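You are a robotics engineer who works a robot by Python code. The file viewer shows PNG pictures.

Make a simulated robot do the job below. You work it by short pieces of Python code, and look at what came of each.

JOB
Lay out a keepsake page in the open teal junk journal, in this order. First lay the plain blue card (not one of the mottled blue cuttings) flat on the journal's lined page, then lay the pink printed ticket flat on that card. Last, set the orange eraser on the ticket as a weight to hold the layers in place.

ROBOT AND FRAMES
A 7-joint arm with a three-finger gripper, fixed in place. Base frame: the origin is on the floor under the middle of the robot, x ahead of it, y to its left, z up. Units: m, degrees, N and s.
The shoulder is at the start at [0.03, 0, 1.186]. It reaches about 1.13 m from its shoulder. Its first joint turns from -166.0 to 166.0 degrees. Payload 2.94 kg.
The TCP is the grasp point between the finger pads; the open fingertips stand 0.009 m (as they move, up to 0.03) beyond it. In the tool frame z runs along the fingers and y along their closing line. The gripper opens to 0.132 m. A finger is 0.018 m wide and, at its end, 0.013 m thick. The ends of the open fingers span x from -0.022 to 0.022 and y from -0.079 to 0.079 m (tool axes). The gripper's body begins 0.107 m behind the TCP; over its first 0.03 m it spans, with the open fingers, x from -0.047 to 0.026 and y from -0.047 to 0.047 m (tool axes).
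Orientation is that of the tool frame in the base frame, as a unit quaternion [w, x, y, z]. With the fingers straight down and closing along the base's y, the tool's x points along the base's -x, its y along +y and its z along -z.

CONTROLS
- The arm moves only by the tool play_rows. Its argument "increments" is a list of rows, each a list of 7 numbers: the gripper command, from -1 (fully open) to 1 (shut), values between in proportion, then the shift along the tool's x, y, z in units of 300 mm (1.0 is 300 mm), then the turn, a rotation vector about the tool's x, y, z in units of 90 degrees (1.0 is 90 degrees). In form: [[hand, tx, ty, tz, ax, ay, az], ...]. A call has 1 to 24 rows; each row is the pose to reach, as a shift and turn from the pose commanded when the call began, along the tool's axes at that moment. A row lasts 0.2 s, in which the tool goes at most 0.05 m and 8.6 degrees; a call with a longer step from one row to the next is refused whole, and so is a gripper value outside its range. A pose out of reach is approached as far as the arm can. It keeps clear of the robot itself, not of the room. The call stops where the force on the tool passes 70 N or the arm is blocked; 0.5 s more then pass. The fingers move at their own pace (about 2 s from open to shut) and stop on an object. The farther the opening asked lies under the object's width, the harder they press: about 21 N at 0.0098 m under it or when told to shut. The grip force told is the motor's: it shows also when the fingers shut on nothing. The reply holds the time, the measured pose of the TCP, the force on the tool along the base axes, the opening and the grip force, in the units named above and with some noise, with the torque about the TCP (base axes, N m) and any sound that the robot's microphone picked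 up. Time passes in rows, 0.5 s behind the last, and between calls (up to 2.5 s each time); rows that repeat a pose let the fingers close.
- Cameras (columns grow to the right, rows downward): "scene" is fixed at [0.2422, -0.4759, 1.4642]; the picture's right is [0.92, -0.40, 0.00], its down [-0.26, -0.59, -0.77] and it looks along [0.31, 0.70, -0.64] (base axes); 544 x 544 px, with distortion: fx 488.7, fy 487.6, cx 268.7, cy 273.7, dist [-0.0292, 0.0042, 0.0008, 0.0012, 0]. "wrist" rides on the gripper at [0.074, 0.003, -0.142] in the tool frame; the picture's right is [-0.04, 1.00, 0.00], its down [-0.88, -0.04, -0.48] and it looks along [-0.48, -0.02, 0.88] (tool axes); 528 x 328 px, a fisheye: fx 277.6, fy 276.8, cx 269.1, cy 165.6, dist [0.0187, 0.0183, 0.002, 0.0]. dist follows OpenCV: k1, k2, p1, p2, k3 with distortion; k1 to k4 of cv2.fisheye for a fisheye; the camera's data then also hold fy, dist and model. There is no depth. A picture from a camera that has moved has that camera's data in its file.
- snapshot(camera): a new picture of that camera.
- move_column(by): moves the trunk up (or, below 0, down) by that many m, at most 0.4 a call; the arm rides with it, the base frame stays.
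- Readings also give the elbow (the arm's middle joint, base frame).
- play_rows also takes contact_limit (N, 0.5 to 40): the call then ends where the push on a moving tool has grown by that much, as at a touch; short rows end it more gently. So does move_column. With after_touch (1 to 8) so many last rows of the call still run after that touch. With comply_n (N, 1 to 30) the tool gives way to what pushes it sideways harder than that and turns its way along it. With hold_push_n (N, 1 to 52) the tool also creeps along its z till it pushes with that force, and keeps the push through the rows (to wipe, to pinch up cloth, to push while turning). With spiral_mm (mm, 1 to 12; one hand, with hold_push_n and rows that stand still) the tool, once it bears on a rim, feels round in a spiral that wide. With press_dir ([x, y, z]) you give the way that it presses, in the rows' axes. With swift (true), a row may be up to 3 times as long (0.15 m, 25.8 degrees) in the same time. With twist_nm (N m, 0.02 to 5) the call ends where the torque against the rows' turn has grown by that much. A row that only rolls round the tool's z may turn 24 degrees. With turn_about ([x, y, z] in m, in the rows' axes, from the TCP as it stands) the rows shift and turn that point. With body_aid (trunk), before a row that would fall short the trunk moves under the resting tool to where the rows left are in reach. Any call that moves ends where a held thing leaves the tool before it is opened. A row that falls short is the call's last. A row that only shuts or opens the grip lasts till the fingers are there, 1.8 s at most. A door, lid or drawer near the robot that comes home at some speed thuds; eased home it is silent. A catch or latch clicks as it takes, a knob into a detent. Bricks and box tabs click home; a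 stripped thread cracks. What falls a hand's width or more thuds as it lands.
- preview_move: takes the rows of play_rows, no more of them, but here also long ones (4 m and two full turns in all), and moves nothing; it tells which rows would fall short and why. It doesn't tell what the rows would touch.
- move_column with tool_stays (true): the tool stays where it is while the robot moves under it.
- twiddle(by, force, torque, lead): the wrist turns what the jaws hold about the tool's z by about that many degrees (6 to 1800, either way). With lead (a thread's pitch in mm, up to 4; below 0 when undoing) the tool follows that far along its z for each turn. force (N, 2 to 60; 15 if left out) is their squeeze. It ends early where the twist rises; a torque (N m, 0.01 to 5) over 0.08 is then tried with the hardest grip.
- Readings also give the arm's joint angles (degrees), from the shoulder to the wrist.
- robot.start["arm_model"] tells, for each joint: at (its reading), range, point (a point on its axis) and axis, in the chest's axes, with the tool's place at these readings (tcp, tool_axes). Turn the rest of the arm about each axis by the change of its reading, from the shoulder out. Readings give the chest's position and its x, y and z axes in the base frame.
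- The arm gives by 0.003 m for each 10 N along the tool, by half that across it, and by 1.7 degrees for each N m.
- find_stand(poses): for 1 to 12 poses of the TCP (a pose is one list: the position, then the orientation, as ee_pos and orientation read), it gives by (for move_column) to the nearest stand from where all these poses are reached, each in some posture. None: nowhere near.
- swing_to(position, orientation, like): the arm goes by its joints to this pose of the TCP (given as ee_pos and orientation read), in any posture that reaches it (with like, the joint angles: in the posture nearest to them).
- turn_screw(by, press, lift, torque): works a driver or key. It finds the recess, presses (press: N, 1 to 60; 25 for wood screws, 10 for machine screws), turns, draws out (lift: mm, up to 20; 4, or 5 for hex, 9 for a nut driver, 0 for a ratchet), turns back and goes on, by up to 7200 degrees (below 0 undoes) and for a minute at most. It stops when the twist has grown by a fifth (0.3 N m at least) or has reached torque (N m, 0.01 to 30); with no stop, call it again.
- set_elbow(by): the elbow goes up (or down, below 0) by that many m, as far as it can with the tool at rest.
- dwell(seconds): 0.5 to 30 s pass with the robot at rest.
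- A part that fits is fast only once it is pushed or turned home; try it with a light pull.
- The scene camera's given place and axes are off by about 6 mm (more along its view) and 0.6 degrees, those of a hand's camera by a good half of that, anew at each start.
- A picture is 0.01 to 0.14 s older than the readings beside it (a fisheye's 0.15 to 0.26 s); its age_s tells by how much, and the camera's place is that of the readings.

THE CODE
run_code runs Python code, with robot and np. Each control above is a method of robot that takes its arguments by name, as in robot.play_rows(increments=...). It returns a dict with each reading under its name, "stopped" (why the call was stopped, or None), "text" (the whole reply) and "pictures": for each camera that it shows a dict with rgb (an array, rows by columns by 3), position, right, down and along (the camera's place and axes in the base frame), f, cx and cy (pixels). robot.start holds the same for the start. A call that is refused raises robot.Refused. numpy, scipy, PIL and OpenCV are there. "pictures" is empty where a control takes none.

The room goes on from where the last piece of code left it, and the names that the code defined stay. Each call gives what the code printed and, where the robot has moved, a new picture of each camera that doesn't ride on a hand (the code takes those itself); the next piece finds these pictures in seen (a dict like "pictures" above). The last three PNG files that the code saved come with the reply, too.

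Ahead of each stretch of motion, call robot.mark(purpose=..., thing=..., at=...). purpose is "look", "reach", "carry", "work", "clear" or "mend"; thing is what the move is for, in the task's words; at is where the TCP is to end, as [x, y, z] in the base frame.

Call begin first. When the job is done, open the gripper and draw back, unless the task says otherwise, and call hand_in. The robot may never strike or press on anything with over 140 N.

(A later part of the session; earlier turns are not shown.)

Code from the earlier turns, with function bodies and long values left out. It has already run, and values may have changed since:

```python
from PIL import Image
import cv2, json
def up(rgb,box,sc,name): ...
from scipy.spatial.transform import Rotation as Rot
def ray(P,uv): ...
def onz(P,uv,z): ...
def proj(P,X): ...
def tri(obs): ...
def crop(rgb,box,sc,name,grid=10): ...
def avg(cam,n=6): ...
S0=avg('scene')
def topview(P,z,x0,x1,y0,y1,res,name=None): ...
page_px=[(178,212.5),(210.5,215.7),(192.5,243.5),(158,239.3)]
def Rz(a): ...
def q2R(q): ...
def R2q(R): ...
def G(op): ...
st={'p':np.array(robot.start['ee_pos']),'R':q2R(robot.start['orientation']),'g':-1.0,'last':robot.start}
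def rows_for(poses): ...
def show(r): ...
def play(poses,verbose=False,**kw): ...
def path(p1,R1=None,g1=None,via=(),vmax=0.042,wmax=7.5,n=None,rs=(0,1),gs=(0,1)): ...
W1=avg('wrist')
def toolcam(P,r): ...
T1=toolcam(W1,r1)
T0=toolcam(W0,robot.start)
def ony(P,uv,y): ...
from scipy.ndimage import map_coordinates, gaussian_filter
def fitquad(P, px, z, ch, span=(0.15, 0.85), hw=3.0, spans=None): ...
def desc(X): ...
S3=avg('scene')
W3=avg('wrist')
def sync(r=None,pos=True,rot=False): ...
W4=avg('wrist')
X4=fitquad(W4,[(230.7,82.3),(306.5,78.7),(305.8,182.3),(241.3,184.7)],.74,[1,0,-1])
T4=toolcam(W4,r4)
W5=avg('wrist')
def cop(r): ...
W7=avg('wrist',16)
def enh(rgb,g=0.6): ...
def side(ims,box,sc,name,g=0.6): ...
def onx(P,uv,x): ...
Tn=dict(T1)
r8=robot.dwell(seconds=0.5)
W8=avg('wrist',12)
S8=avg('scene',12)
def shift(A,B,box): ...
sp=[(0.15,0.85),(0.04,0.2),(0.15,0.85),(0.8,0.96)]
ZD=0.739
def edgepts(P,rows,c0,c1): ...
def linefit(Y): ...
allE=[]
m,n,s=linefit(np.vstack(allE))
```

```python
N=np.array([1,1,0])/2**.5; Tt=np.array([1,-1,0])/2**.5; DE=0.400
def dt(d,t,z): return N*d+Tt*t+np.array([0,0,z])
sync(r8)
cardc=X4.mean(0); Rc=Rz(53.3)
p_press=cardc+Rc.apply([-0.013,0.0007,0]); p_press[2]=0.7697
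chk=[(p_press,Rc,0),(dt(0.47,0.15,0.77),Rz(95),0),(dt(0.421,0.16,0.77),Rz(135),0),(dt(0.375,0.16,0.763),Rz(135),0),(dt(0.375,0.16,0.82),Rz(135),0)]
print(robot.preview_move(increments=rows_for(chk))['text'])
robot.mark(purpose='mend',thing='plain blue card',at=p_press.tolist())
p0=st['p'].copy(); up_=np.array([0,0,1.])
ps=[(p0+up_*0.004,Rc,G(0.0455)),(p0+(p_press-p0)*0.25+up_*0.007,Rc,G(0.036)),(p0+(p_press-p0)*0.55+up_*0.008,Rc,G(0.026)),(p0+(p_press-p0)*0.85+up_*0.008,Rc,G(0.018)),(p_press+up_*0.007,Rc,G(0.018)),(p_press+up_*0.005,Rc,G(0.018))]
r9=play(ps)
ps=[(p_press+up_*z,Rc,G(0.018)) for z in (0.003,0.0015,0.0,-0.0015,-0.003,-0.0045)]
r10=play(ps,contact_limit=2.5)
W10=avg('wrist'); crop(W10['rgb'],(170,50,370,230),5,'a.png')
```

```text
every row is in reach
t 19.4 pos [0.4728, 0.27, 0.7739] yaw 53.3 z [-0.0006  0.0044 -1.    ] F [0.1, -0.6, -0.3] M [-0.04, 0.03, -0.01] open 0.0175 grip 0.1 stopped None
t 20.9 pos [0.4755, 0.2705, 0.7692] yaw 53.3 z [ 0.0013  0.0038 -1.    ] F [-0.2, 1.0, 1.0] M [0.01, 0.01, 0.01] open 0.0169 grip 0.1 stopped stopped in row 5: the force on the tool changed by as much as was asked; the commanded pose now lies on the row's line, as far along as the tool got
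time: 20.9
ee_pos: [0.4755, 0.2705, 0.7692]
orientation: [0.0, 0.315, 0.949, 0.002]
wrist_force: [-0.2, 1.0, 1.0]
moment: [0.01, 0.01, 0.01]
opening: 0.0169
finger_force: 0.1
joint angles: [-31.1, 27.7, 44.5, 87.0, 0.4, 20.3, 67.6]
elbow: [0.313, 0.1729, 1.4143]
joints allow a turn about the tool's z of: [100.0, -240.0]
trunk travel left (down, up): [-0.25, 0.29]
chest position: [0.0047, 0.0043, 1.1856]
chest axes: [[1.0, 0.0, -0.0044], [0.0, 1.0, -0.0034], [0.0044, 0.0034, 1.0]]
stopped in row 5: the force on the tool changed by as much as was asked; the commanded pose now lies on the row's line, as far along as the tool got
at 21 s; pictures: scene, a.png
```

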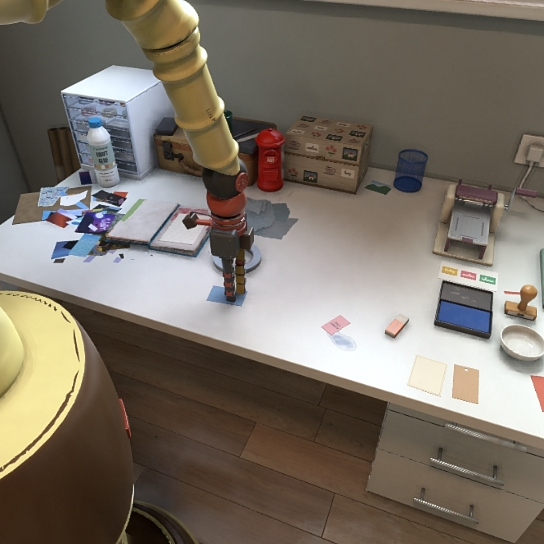

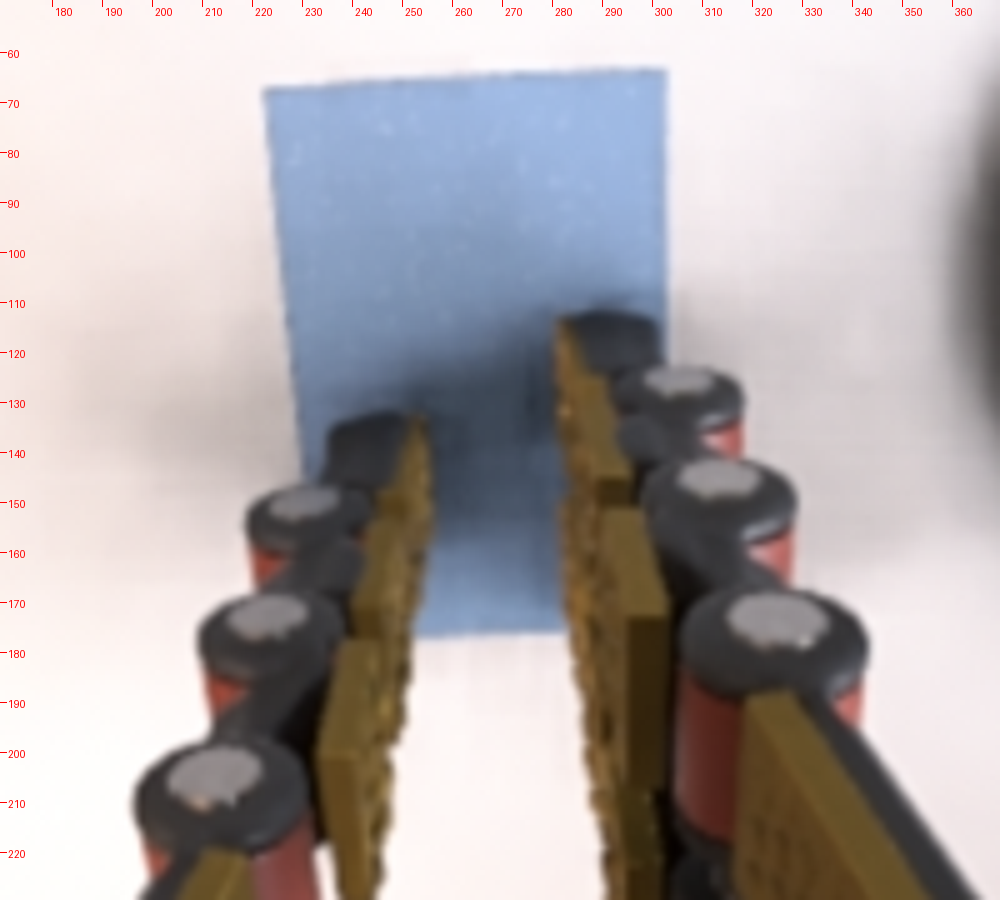

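```python
def settilt(zx,zy,yaw):
    zm=np.array([zx,zy,-1]); zm/=np.linalg.norm(zm)
    st['R']=Rot.from_rotvec(np.cross([0,0,-1],zm))*Rz(yaw)
settilt(0.0005,0.0035,53.3)
z0=st['p'][2]
tgt=dt(0.450,0.158,z0)
robot.mark(purpose='work',thing='plain blue card',at=dt(0.421,0.16,z0).tolist())
ps=[(st['p'].copy(),st['R'],st['g'])]*2+path(tgt,Rz(120),vmax=0.008,wmax=6)
print(len(ps))
r11=play(ps,True,hold_push_n=4); cop(r11)
W11=avg('wrist'); crop(W11['rgb'],(130,0,400,230),4,'a.png')
```

```text
16
t 24.7 pos [0.4289, 0.2076, 0.7693] yaw 119.7 z [ 0.  0. -1.] F [-0.6, 1.1, 3.0] M [0.07, 0.04, -0.06] open 0.0177 grip 0.6 stopped None
time: 24.7
ee_pos: [0.4289, 0.2076, 0.7693]
orientation: [0.0, -0.256, 0.967, 0.0]
wrist_force: [-0.6, 1.1, 3.0]
moment: [0.07, 0.04, -0.06]
opening: 0.0177
finger_force: 0.6
joint angles: [-27.2, 21.3, 48.9, 96.1, 0.2, 13.5, -2.9]
elbow: [0.2997, 0.14, 1.4317]
joints allow a turn about the tool's z of: [170.0, -170.0]
trunk travel left (down, up): [-0.25, 0.29]
chest position: [0.0044, 0.0027, 1.1852]
chest axes: [[1.0, 0.0, -0.0038], [0.0, 1.0, -0.0027], [0.0038, 0.0027, 1.0]]
tool F [-0.0229  1.2528 -3.    ] M [-0.0806  0.0001  0.06  ] cop x,y 0.0002474021070164472 0.015599070947324592
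at 25 s; pictures: scene, a.png
```

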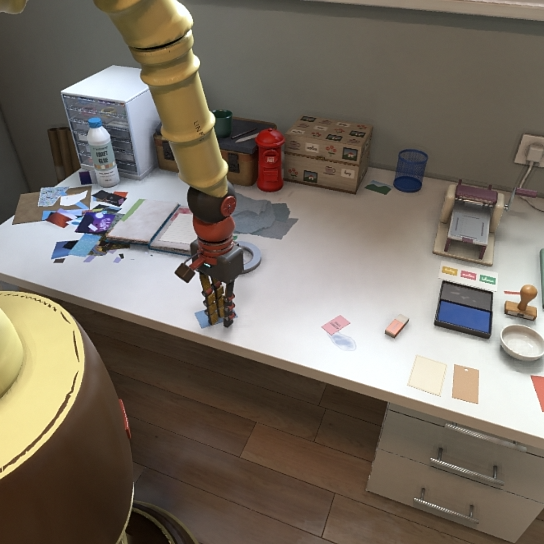

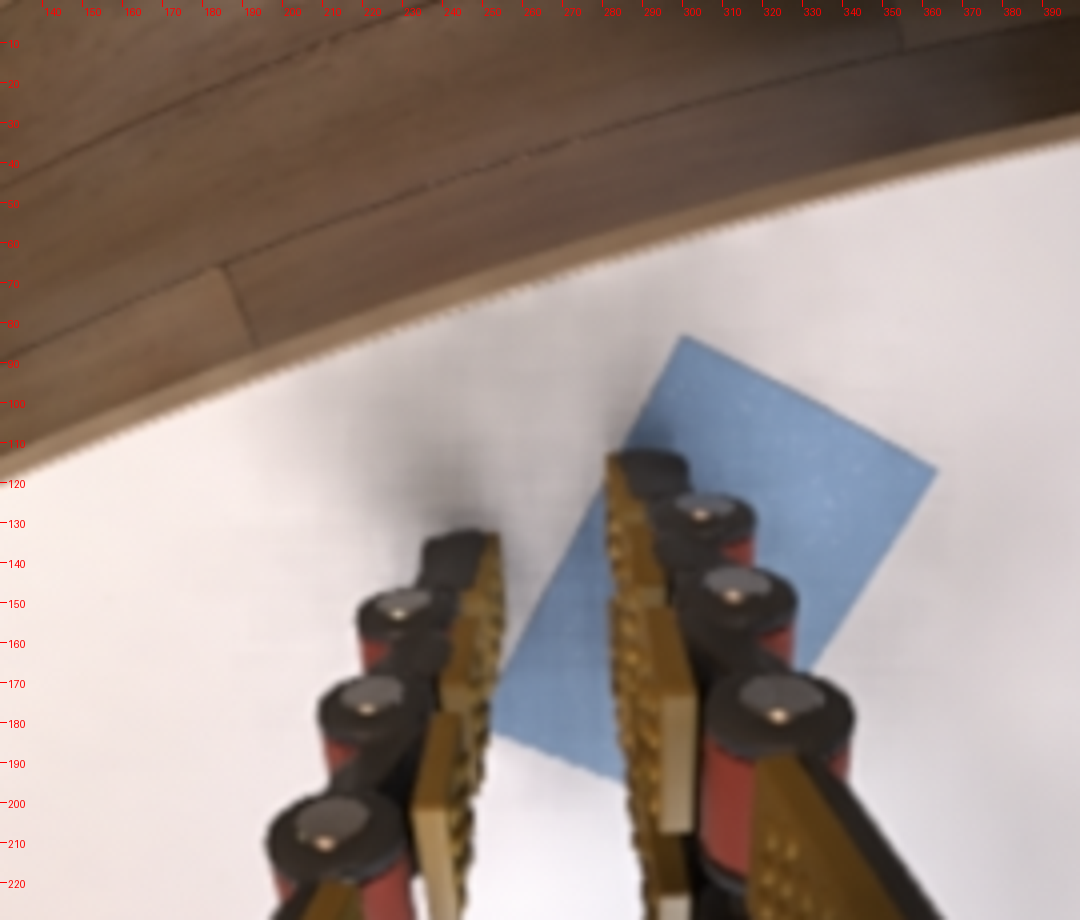

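```python
def DT(X): X=np.array(X).reshape(-1,3); return np.stack([X@N,X@Tt],1)
X=onz(W11,[(300.3,82.7),(364,116.7),(252,182.5)],ZD); print(X,DT(X)); 
cc=(X[1]+X[2])/2; e=X[2]-X[0]; print('centre',cc,DT(cc),'long',np.degrees(np.arctan2(e[1],e[0])),np.linalg.norm(e),np.linalg.norm(X[1]-X[0]))
print('tcp',DT(r11['ee_pos']))
im=topview(W11,ZD,0.36,0.50,0.15,0.30,0.0002,'a.png')
```

```text
[[0.3851 0.205  0.739 ]
 [0.3837 0.2543 0.739 ]
 [0.4647 0.2103 0.739 ]] [[0.4172 0.1273]
 [0.4512 0.0915]
 [0.4773 0.1799]]
centre [0.4242 0.2323 0.739 ] [[0.4642 0.1357]] long 3.797604870922104 0.07982270463325979 0.04933655711503482
tcp [[0.4501 0.1565]]
at 25 s; pictures: a.png
```

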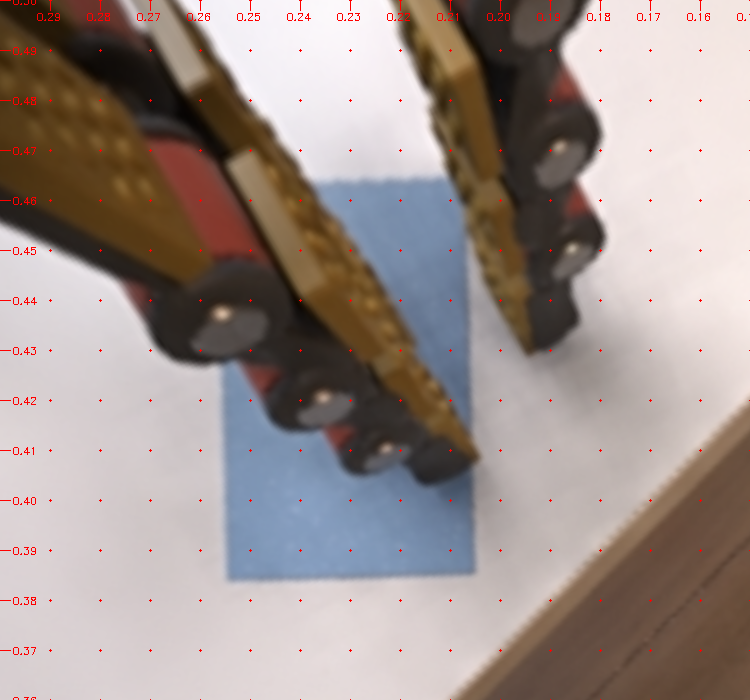

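```python
def uv2(c,ang,u,v,z):
    a=np.radians(ang); return np.array([c[0]+u*np.cos(a)-v*np.sin(a),c[1]+u*np.sin(a)+v*np.cos(a),z])
st['R']=Rz(119.7)
pp=uv2(cc,3.3,0.014,-0.002,0.7693)
chk=[(pp,Rz(98),0),(dt(0.422,0.055,0.77),Rz(142),0),(dt(0.375,0.055,0.763),Rz(137),0),(dt(0.375,0.055,0.82),Rz(137),0)]
print(robot.preview_move(increments=rows_for(chk))['text'])
robot.mark(purpose='mend',thing='plain blue card',at=pp.tolist())
p0=st['p'].copy()
ps=[(p0+up_*0.004,st['R'],st['g'])]+[(p0+(pp-p0)*s+up_*h,Rz(119.7-21.7*s),G(0.022)) for s,h in ((0.15,0.006),(0.42,0.007),(0.72,0.007),(0.93,0.006),(1,0.004))]
r12=play(ps)
ps=[(pp+up_*z,Rz(98),G(0.022)) for z in (0.002,0.0005,-0.001,-0.0025,-0.004)]
r13=play(ps,contact_limit=2.5)
W13=avg('wrist'); crop(W13['rgb'],(130,0,400,230),4,'a.png')
```

```text
every row is in reach
t 26.2 pos [0.4391, 0.2302, 0.7719] yaw 98.5 z [ 0.0058  0.0024 -1.    ] F [0.1, 0.9, -0.9] M [-0.03, -0.01, -0.04] open 0.0221 grip 0.1 stopped None
t 27.4 pos [0.4392, 0.2309, 0.7707] yaw 98.6 z [ 0.0038  0.0023 -1.    ] F [0.3, -0.6, 1.3] M [0.03, 0.06, 0.02] open 0.0221 grip 0.1 stopped stopped in row 4: the force on the tool changed by as much as was asked; the commanded pose now lies on the row's line, as far along as the tool got
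time: 27.4
ee_pos: [0.4392, 0.2309, 0.7707]
orientation: [0.002, -0.075, 0.997, 0.001]
wrist_force: [0.3, -0.6, 1.3]
moment: [0.03, 0.06, 0.02]
opening: 0.0221
finger_force: 0.1
joint angles: [-29.3, 22.7, 47.9, 93.8, -0.1, 15.0, 20.8]
elbow: [0.3015, 0.155, 1.4297]
joints allow a turn about the tool's z of: [150.0, -190.0]
trunk travel left (down, up): [-0.25, 0.29]
chest position: [0.0047, 0.003, 1.1851]
chest axes: [[1.0, 0.0, -0.0041], [0.0, 1.0, -0.003], [0.0041, 0.003, 1.0]]
stopped in row 4: the force on the tool changed by as much as was asked; the commanded pose now lies on the row's line, as far along as the tool got
at 28 s; pictures: scene, a.png
```

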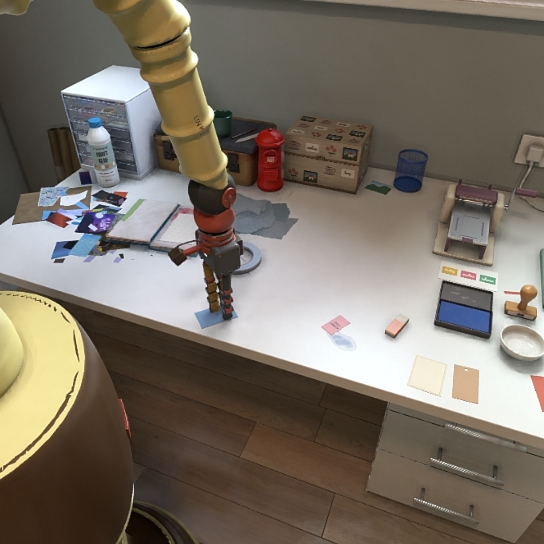

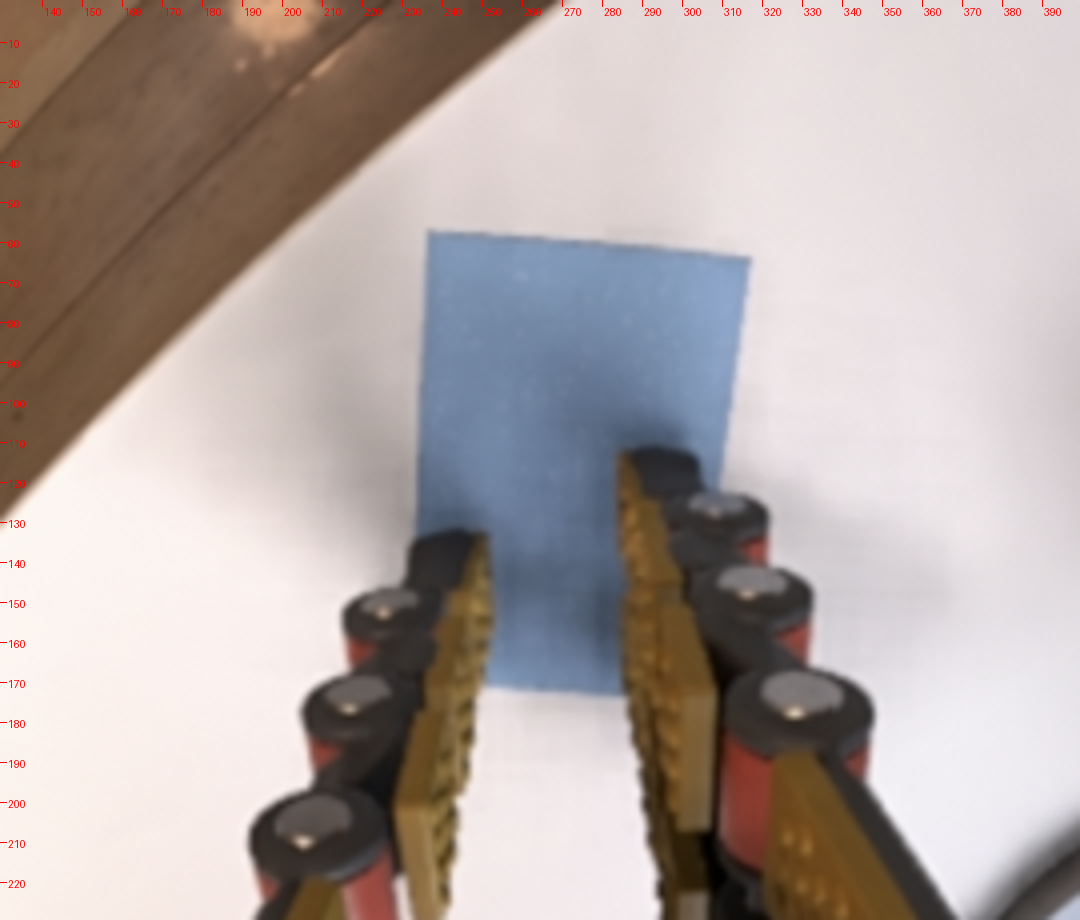

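```python
settilt(0.004,0.0022,98.5)
z0=st['p'][2]
tgt=dt(0.444,0.072,z0)
robot.mark(purpose='work',thing='plain blue card',at=dt(0.421,0.055,z0).tolist())
ps=[(st['p'].copy(),st['R'],st['g'])]*3+path(tgt,Rz(133),vmax=0.008,wmax=6)
print(len(ps))
r14=play(ps,True,hold_push_n=8); cop(r14)
W14=avg('wrist'); crop(W14['rgb'],(130,0,400,230),4,'a.png')
```

```text
15
t 30.9 pos [0.3661, 0.2623, 0.7691] yaw 132.9 z [ 0.0022 -0.0056 -1.    ] F [1.4, -0.1, 8.7] M [-0.07, -0.04, -0.03] open 0.0221 grip 0.7 stopped None
time: 30.9
ee_pos: [0.3661, 0.2623, 0.7691]
orientation: [0.0, -0.366, 0.931, -0.003]
wrist_force: [1.4, -0.1, 8.7]
moment: [-0.07, -0.04, -0.03]
opening: 0.0221
finger_force: 0.7
joint angles: [-38.2, 19.4, 50.1, 99.0, -1.9, 11.3, -2.9]
elbow: [0.2649, 0.185, 1.4373]
joints allow a turn about the tool's z of: [170.0, -160.0]
trunk travel left (down, up): [-0.25, 0.29]
chest position: [0.0045, 0.0033, 1.1849]
chest axes: [[1.0, -0.0001, -0.0032], [0.0, 1.0, -0.0029], [0.0032, 0.0029, 1.0]]
tool F [-0.938  -1.0752 -8.6962] M [0.0784 0.0185 0.0301] cop x,y 0.005045049836446348 -0.005681072184255088
at 31 s; pictures: scene, a.png
```

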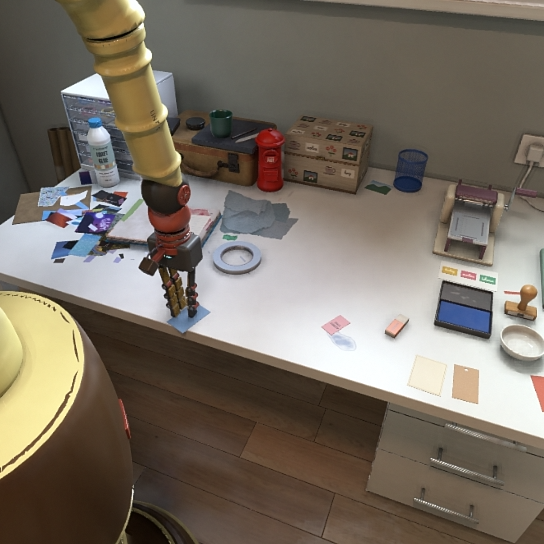

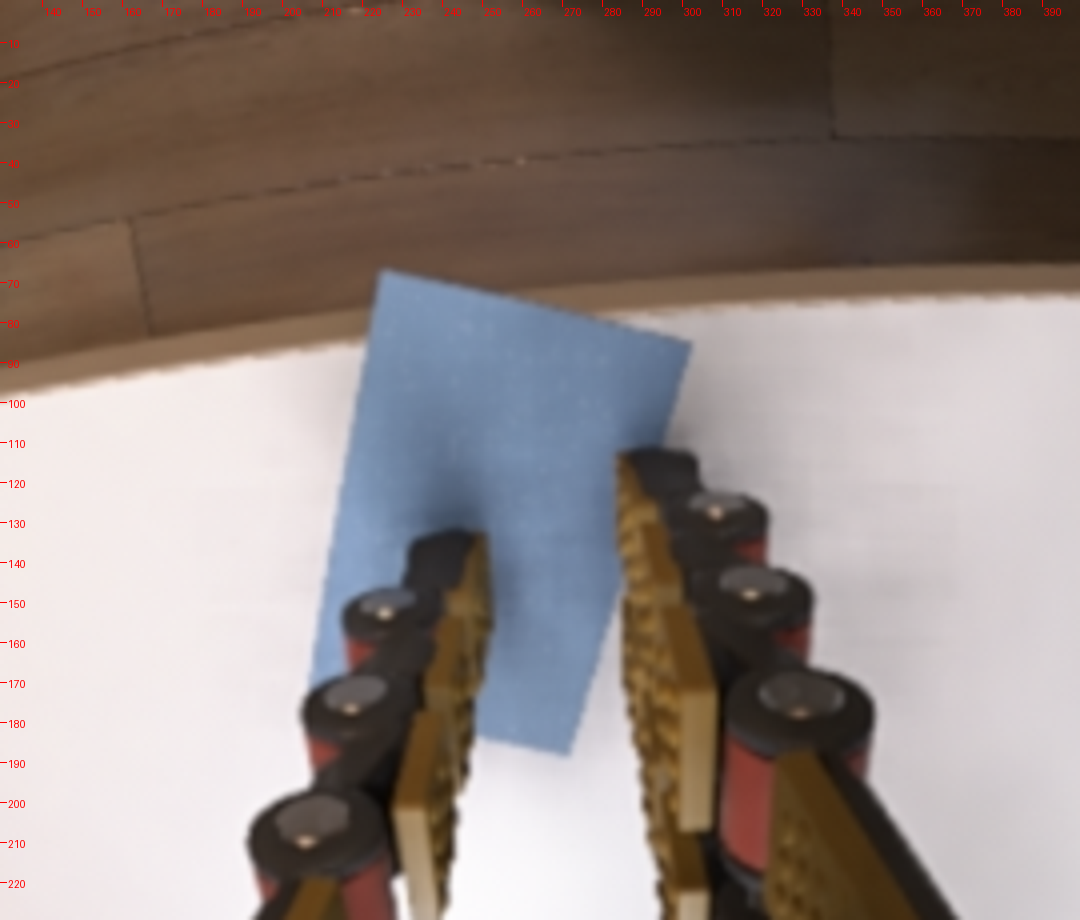

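```python
def dtview(P,z,d0,d1,t0,t1,res,name):
    ds=np.arange(d1,d0,-res); ts=np.arange(t0,t1,res)
    DD,TT=np.meshgrid(ds,ts,indexing='ij')
    pts=DD[...,None]*N+TT[...,None]*Tt+np.array([0,0,z])
    uv=proj(P,pts.reshape(-1,3)).reshape(len(ds),len(ts),2).astype(np.float32)
    im=np.ascontiguousarray(cv2.remap(P['rgb'],uv[...,0],uv[...,1],cv2.INTER_CUBIC))
    for d in np.arange(np.ceil(d0/.01)*.01,d1,.01):
        r=int(round((d1-d)/res)); cv2.putText(im,'%.2f'%d,(2,r+4),0,0.35,(255,0,0))
        for t in np.arange(np.ceil(t0/.01)*.01,t1,.01): cv2.circle(im,(int(round((t-t0)/res)),r),1,(255,0,0),-1)
    for t in np.arange(np.ceil(t0/.01)*.01,t1,.01): cv2.putText(im,'%.2f'%t,(int(round((t-t0)/res))-14,12),0,0.35,(255,0,0))
    Image.fromarray(im).save(name)
X=onz(W14,[(224.5,66),(302.7,85),(271.7,188.3)],ZD); print(X,DT(X)); 
cc=(X[0]+X[2])/2; e=X[2]-X[1]; print('centre',cc,DT(cc),'long',np.degrees(np.arctan2(e[1],e[0])),np.linalg.norm(e),np.linalg.norm(X[1]-X[0]))
print('tcp',DT(r14['ee_pos']))
dtview(W14,ZD,0.37,0.50,0.02,0.16,0.0002,'a.png')
```

```text
[[0.346  0.2083 0.739 ]
 [0.3234 0.2539 0.739 ]
 [0.3953 0.2898 0.739 ]] [[0.3919 0.0973]
 [0.4082 0.0491]
 [0.4845 0.0745]]
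centre [0.3706 0.2491 0.739 ] [[0.4382 0.0859]] long 26.540321060917154 0.08034555896102959 0.05089671746236874
tcp [[0.4443 0.0734]]
at 31 s; pictures: a.png
```

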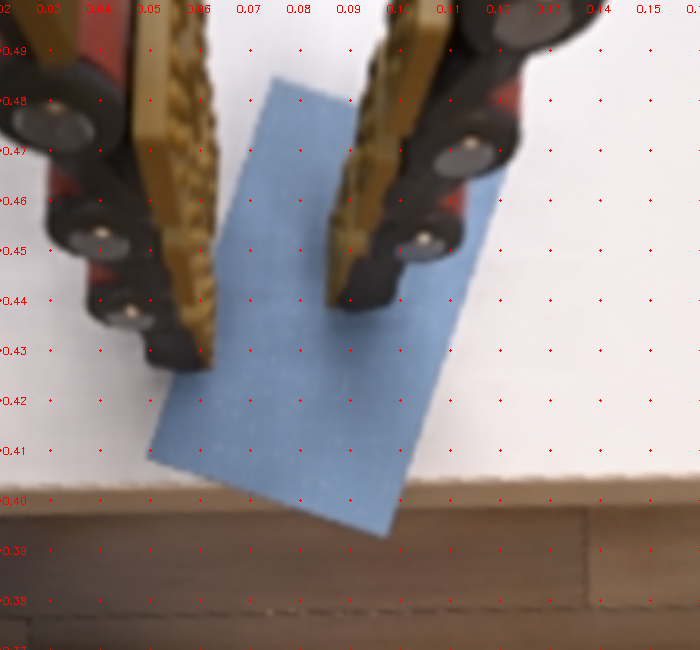

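```python
settilt(0.001,-0.002,132.9)
z0=st['p'][2]
tgt=dt(0.4215,0.122,z0)
robot.mark(purpose='work',thing='plain blue card',at=tgt.tolist())
ps=path(tgt,Rz(153),vmax=0.007,wmax=6)
print(len(ps))
r15=play(ps,True,hold_push_n=7); cop(r15)
W15=avg('wrist'); crop(W15['rgb'],(130,0,400,230),4,'a.png'); dtview(W15,.74,0.35,0.48,0.06,0.20,0.0002,'b.png')
```

```text
10
t 33.5 pos [0.3822, 0.2113, 0.7696] yaw 152.9 z [-0.001   0.0017 -1.    ] F [-0.2, 1.2, 6.1] M [0.09, 0.03, -0.01] open 0.0212 grip 0.0 stopped None
time: 33.5
ee_pos: [0.3822, 0.2113, 0.7696]
orientation: [0.0, -0.522, 0.853, 0.001]
wrist_force: [-0.2, 1.2, 6.1]
moment: [0.09, 0.03, -0.01]
opening: 0.0212
finger_force: 0.0
joint angles: [-30.7, 18.4, 50.7, 101.0, 1.2, 9.7, -33.4]
elbow: [0.2834, 0.1524, 1.4389]
joints allow a turn about the tool's z of: [200.0, -140.0]
trunk travel left (down, up): [-0.25, 0.29]
chest position: [0.0046, 0.0034, 1.1849]
chest axes: [[1.0, 0.0, -0.0032], [0.0, 1.0, -0.0029], [0.0032, 0.0029, 1.0]]
tool F [-0.9839  0.7346 -6.0977] M [-0.0677 -0.0665  0.01  ] cop x,y -0.006549970113007793 0.00784332528978707
at 33 s; pictures: scene, a.png, b.png
```

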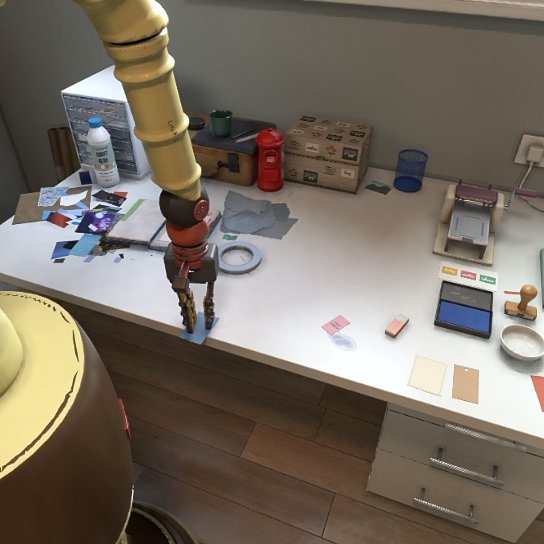

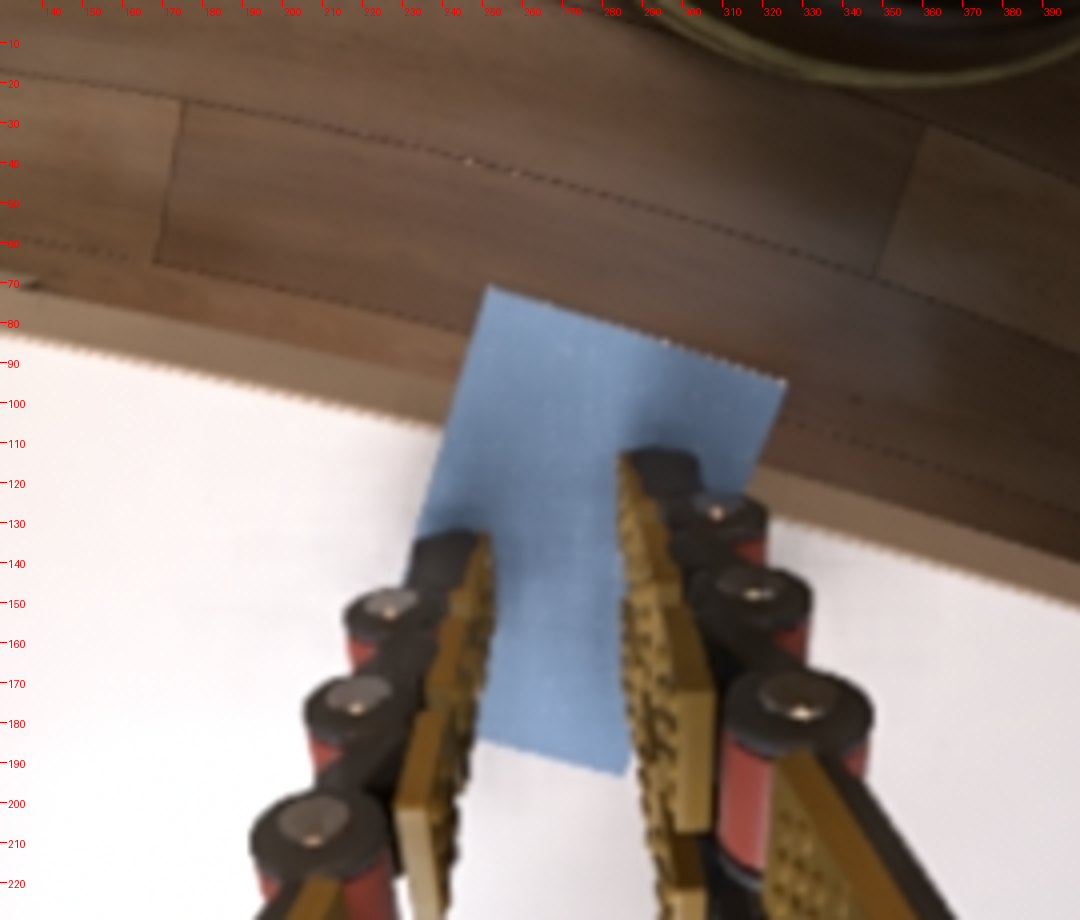

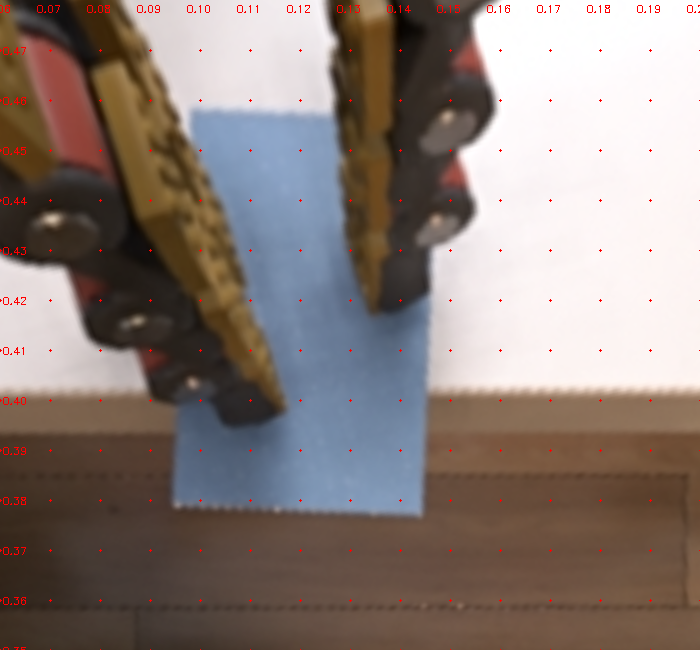

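```python
tgt=st['p']-N*0.009
robot.mark(purpose='work',thing='plain blue card',at=tgt.tolist())
r16=play(path(tgt,n=3),hold_push_n=5)
p0=st['p'].copy()
tgt=dt(0.3755,0.1195,0.776)
robot.mark(purpose='reach',thing='plain blue card',at=dt(0.3755,0.1195,0.764).tolist())
ps=[(p0+up_*0.005,st['R'],st['g'])]
for s,h in ((0.06,0.009),(0.25,0.011),(0.5,0.011),(0.75,0.010),(0.93,0.008),(1,0.007)):
    p=p0+(tgt-p0)*s; p[2]=p0[2]+h
    ps.append((p,Rz(153+(132.6-153)*s),G(0.022+0.042*min(1,s*1.4))))
r17=play(ps)
W17=avg('wrist'); crop(W17['rgb'],(170,60,370,280),4,'a.png'); dtview(W17,.74,0.34,0.47,0.06,0.20,0.0002,'b.png')
```

```text
t 34.5 pos [0.3772, 0.2053, 0.7692] yaw 152.9 z [ 0.0007  0.0027 -1.    ] F [1.3, 0.9, 6.1] M [0.03, -0.01, 0.0] open 0.0212 grip 0.0 stopped None
t 36.3 pos [0.3499, 0.1794, 0.7757] yaw 132.5 z [-0.003  -0.0033 -1.    ] F [1.3, -0.2, 0.4] M [-0.01, -0.02, 0.0] open 0.0643 grip 0.0 stopped None
at 36 s; pictures: scene, a.png, b.png
```

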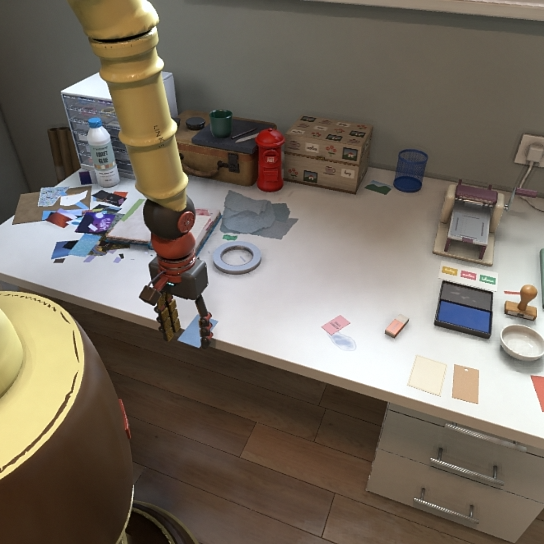

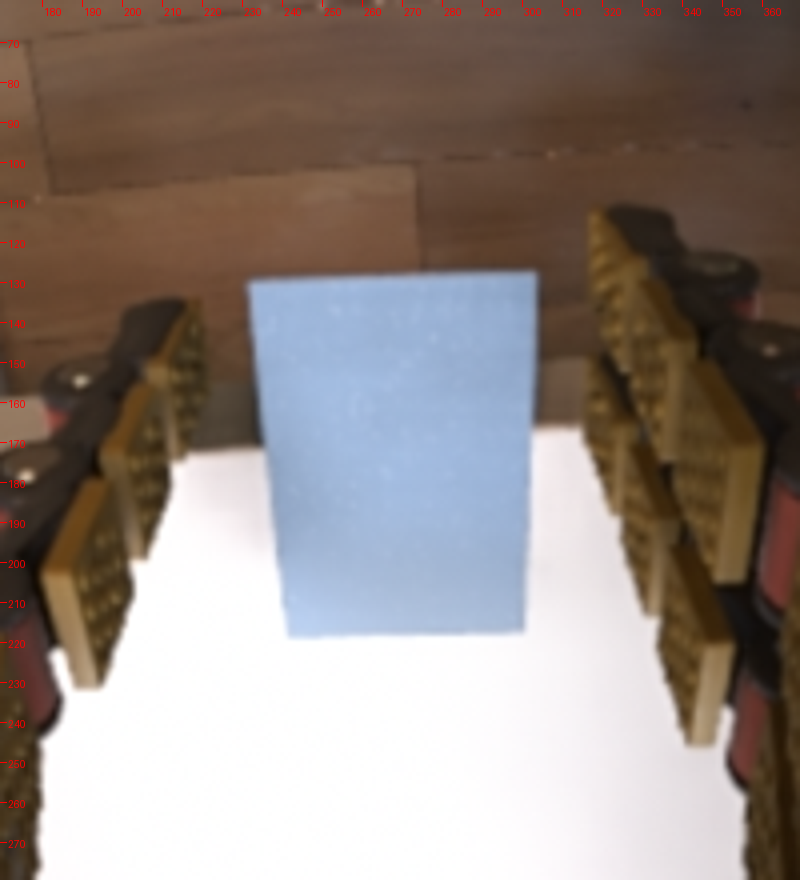

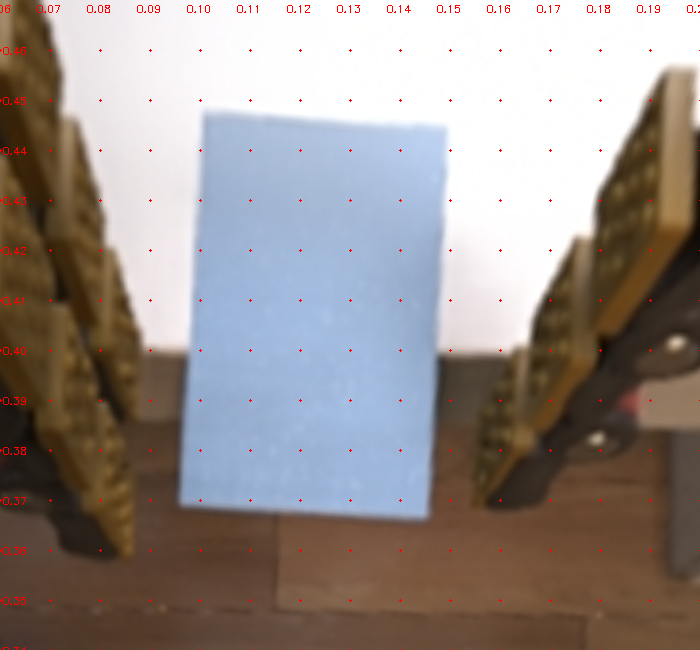

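```python
zt=0.029+(0.7757-0.7687)
Q=Tn|{'rgb':W17['rgb']}
Xq=onz(Q,[(231.3,129.7),(303.8,127),(300.4,217.3),(241.3,218.7)],zt); print(Xq); desc(Xq)
print('edge',onz(Q,[(220,171.7),(232,171.3),(305,165.8),(314,165.5)],zt))
print('tips',onz(Q,[(219,134),(222,157.3),(316.8,111.7),(316.3,137),(316,148),(315.3,171)],0.0275))
```

```text
[[ 0.007  -0.0255  0.036 ]
 [ 0.0068  0.0244  0.036 ]
 [-0.0721  0.023   0.036 ]
 [-0.0714 -0.0259  0.036 ]]
centre [-0.0324 -0.001   0.036 ] sides [0.05   0.079  0.0489 0.0785] angles [90.3  1.  90.8  0.3]
edge [[-0.0259 -0.0376  0.036 ]
 [-0.0259 -0.0285  0.036 ]
 [-0.0236  0.0257  0.036 ]
 [-0.0237  0.0324  0.036 ]]
tips [[ 0.0076 -0.0327  0.0275]
 [-0.0098 -0.0327  0.0275]
 [ 0.0203  0.0318  0.0275]
 [ 0.0026  0.0319  0.0275]
 [-0.0055  0.0319  0.0275]
 [-0.0235  0.0321  0.0275]]
at 36 s; pictures: none, as the robot has not moved
```

```python
sync(r17); settilt(-0.002,-0.002,132.5)
R=Rz(132.2); pg=st['p']+R.apply([0.0022,-0.0004,0]); 
robot.mark(purpose='reach',thing='plain blue card',at=[pg[0],pg[1],0.7635])
ps=[([pg[0],pg[1],z],R,G(0.060)) for z in (0.773,0.770,0.767,0.7648,0.7635)]
r18=play(ps,contact_limit=3)
if not r18['stopped']:
    r19=play([(st['p'],R,G(0.046))]*2)
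W19=avg('wrist'); crop(W19['rgb'],(170,60,370,280),4,'a.png')
```

```text
t 37.8 pos [0.3483, 0.1786, 0.7636] yaw 132.5 z [ 0.0063  0.0003 -1.    ] F [-0.5, 0.0, 0.0] M [-0.02, -0.01, 0.01] open 0.0604 grip 0.1 stopped None
t 39.0 pos [0.3484, 0.1789, 0.764] yaw 132.5 z [ 0.0056  0.0022 -1.    ] F [0.6, -0.4, 2.1] M [0.06, -0.05, -0.03] open 0.0495 grip 7.8 stopped None
at 39 s; pictures: scene, a.png
```

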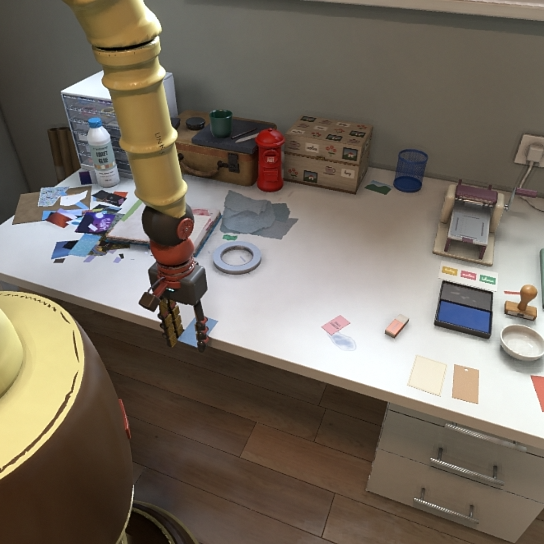

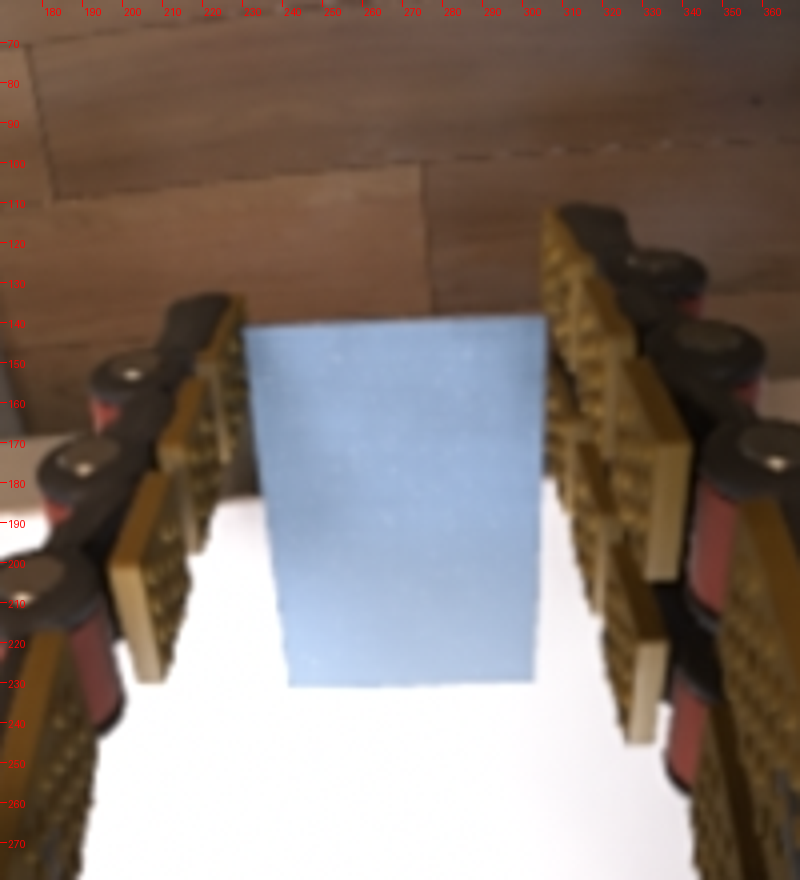

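```python
sync(r19); settilt(0.004,0.001,132.5)
Xp=onz(S0,page_px,.76); pc=Xp.mean(0)-np.array([0.011,0.010,0]); print(pc)
Rp=Rz(141.8)
tgt=pc+Rp.apply([0.035,0,0]); tgt[2]=0.835
robot.mark(purpose='carry',thing='plain blue card',at=[tgt[0],tgt[1],0.79])
p0=st['p'].copy()
ps=path(tgt,Rp,via=[p0+up_*0.07,p0+up_*0.08+N*0.06,tgt+up_*0.02-N*0.05],vmax=0.032,rs=(0.15,1))
ps=[(p0+up_*0.002,st['R'],st['g'])]+ps[1:]
print(len(ps),np.array([p[0] for p in ps[:6]]))
r20=play(ps)
W20=avg('wrist'); crop(W20['rgb'],(0,0,528,328),2,'a.png',grid=50); dtview(W20,.76,0.58,0.80,-0.18,0.05,0.00025,'b.png')
```

```text
[0.4467 0.5371 0.76  ]
15 [[0.3484 0.1789 0.766 ]
 [0.3509 0.1826 0.7903]
 [0.358  0.1984 0.8117]
 [0.3658 0.2241 0.825 ]
 [0.3724 0.2524 0.8327]
 [0.3781 0.2816 0.8377]]
t 42.5 pos [0.4248, 0.5089, 0.8341] yaw 141.4 z [ 0.0027 -0.0009 -1.    ] F [0.3, 0.0, 0.3] M [0.04, 0.03, -0.01] open 0.0495 grip 7.9 stopped None
at 43 s; pictures: scene, a.png, b.png
```

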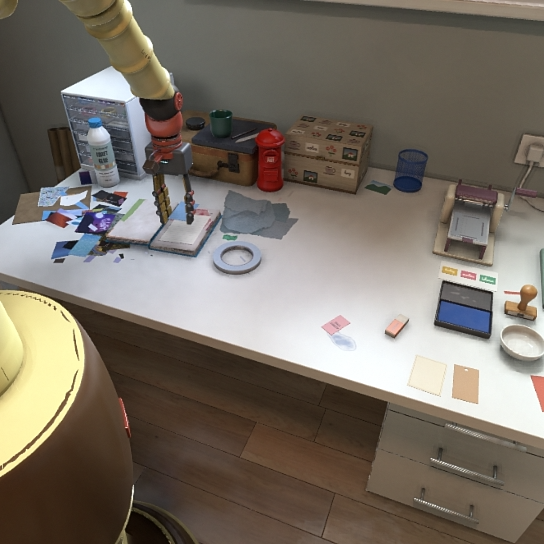

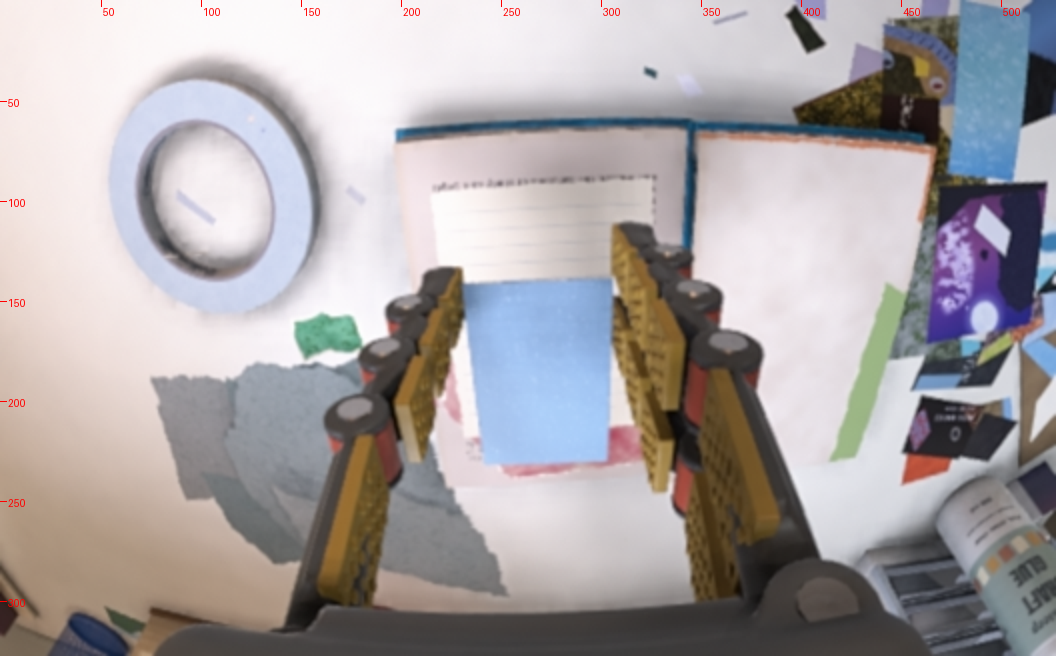

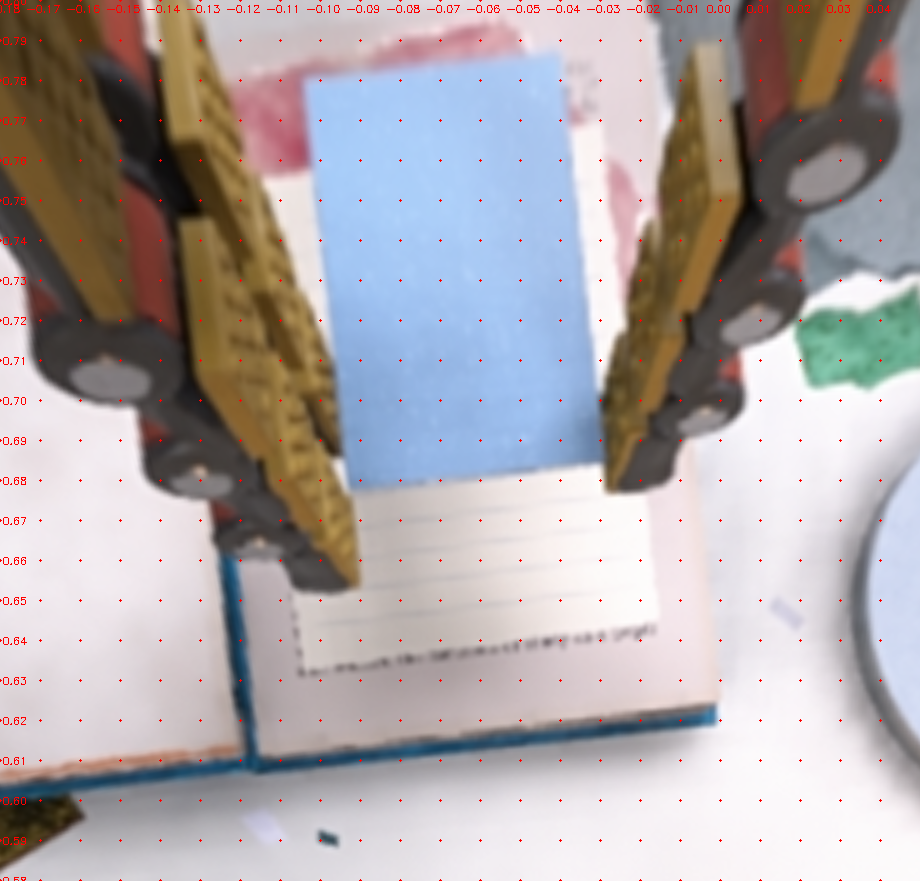

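```python
ZP=0.763
Xp=onz(W20,[(215.3,95),(327,87.3),(231,218)],ZP); print(DT(Xp))
pc=dt(0.6994,-0.0673,ZP)
Q=Tn|{'rgb':W20['rgb']}
Xq=onz(Q,[(230.3,141.3),(305.8,138.2),(303,229.8),(241.5,231)],0.0235); desc(Xq)
Rp=Rz(142.0)
sync(r20); settilt(0.002,-0.0005,141.5)
pg=pc+Rp.apply([0.0345,0,0])
robot.mark(purpose='carry',thing='plain blue card',at=[pg[0],pg[1],0.792])
r21=play(path([pg[0],pg[1],0.803],Rp,via=[[pg[0],pg[1],0.82]],vmax=0.014))
ps=[([pg[0],pg[1],z],Rp,st['g']) for z in np.arange(0.7995,0.781,-0.002)]
r22=play(ps,contact_limit=2.5)
W22=avg('wrist'); crop(W22['rgb'],(150,50,400,290),4,'a.png',grid=20)
```

```text
[[ 0.6431 -0.0163]
 [ 0.6306 -0.1042]
 [ 0.7666 -0.0294]]
centre [-0.0354 -0.0004  0.0235] sides [0.0493 0.0787 0.049  0.0777] angles [90.   0.2 91.1  0. ]
t 43.6 pos [0.4263, 0.517, 0.8033] yaw 142.1 z [-0.0009  0.0018 -1.    ] F [0.0, -0.8, -0.2] M [0.03, -0.02, 0.04] open 0.0495 grip 7.9 stopped None
t 46.2 pos [0.4272, 0.5161, 0.7832] yaw 142.1 z [-0.0009  0.0018 -1.    ] F [-0.3, 0.1, 0.3] M [0.03, 0.03, 0.04] open 0.0495 grip 8.1 stopped stopped in row 10: the force on the tool changed by as much as was asked; the commanded pose now lies on the row's line, as far along as the tool got
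time: 46.2
ee_pos: [0.4272, 0.5161, 0.7832]
orientation: [0.0, -0.439, 0.899, 0.001]
wrist_force: [-0.3, 0.1, 0.3]
moment: [0.03, 0.03, 0.04]
opening: 0.0495
finger_force: 8.1
joint angles: [-52.4, 41.3, 33.5, 70.5, 0.0, 34.4, 0.5]
elbow: [0.2561, 0.2965, 1.3724]
joints allow a turn about the tool's z of: [170.0, -170.0]
trunk travel left (down, up): [-0.25, 0.29]
chest position: [0.0039, 0.0068, 1.1856]
chest axes: [[1.0, 0.0, -0.0039], [0.0, 1.0, -0.0053], [0.0039, 0.0053, 1.0]]
heard: thud, thud, thud
stopped in row 10: the force on the tool changed by as much as was asked; the commanded pose now lies on the row's line, as far along as the tool got
at 46 s; pictures: scene, a.png
```

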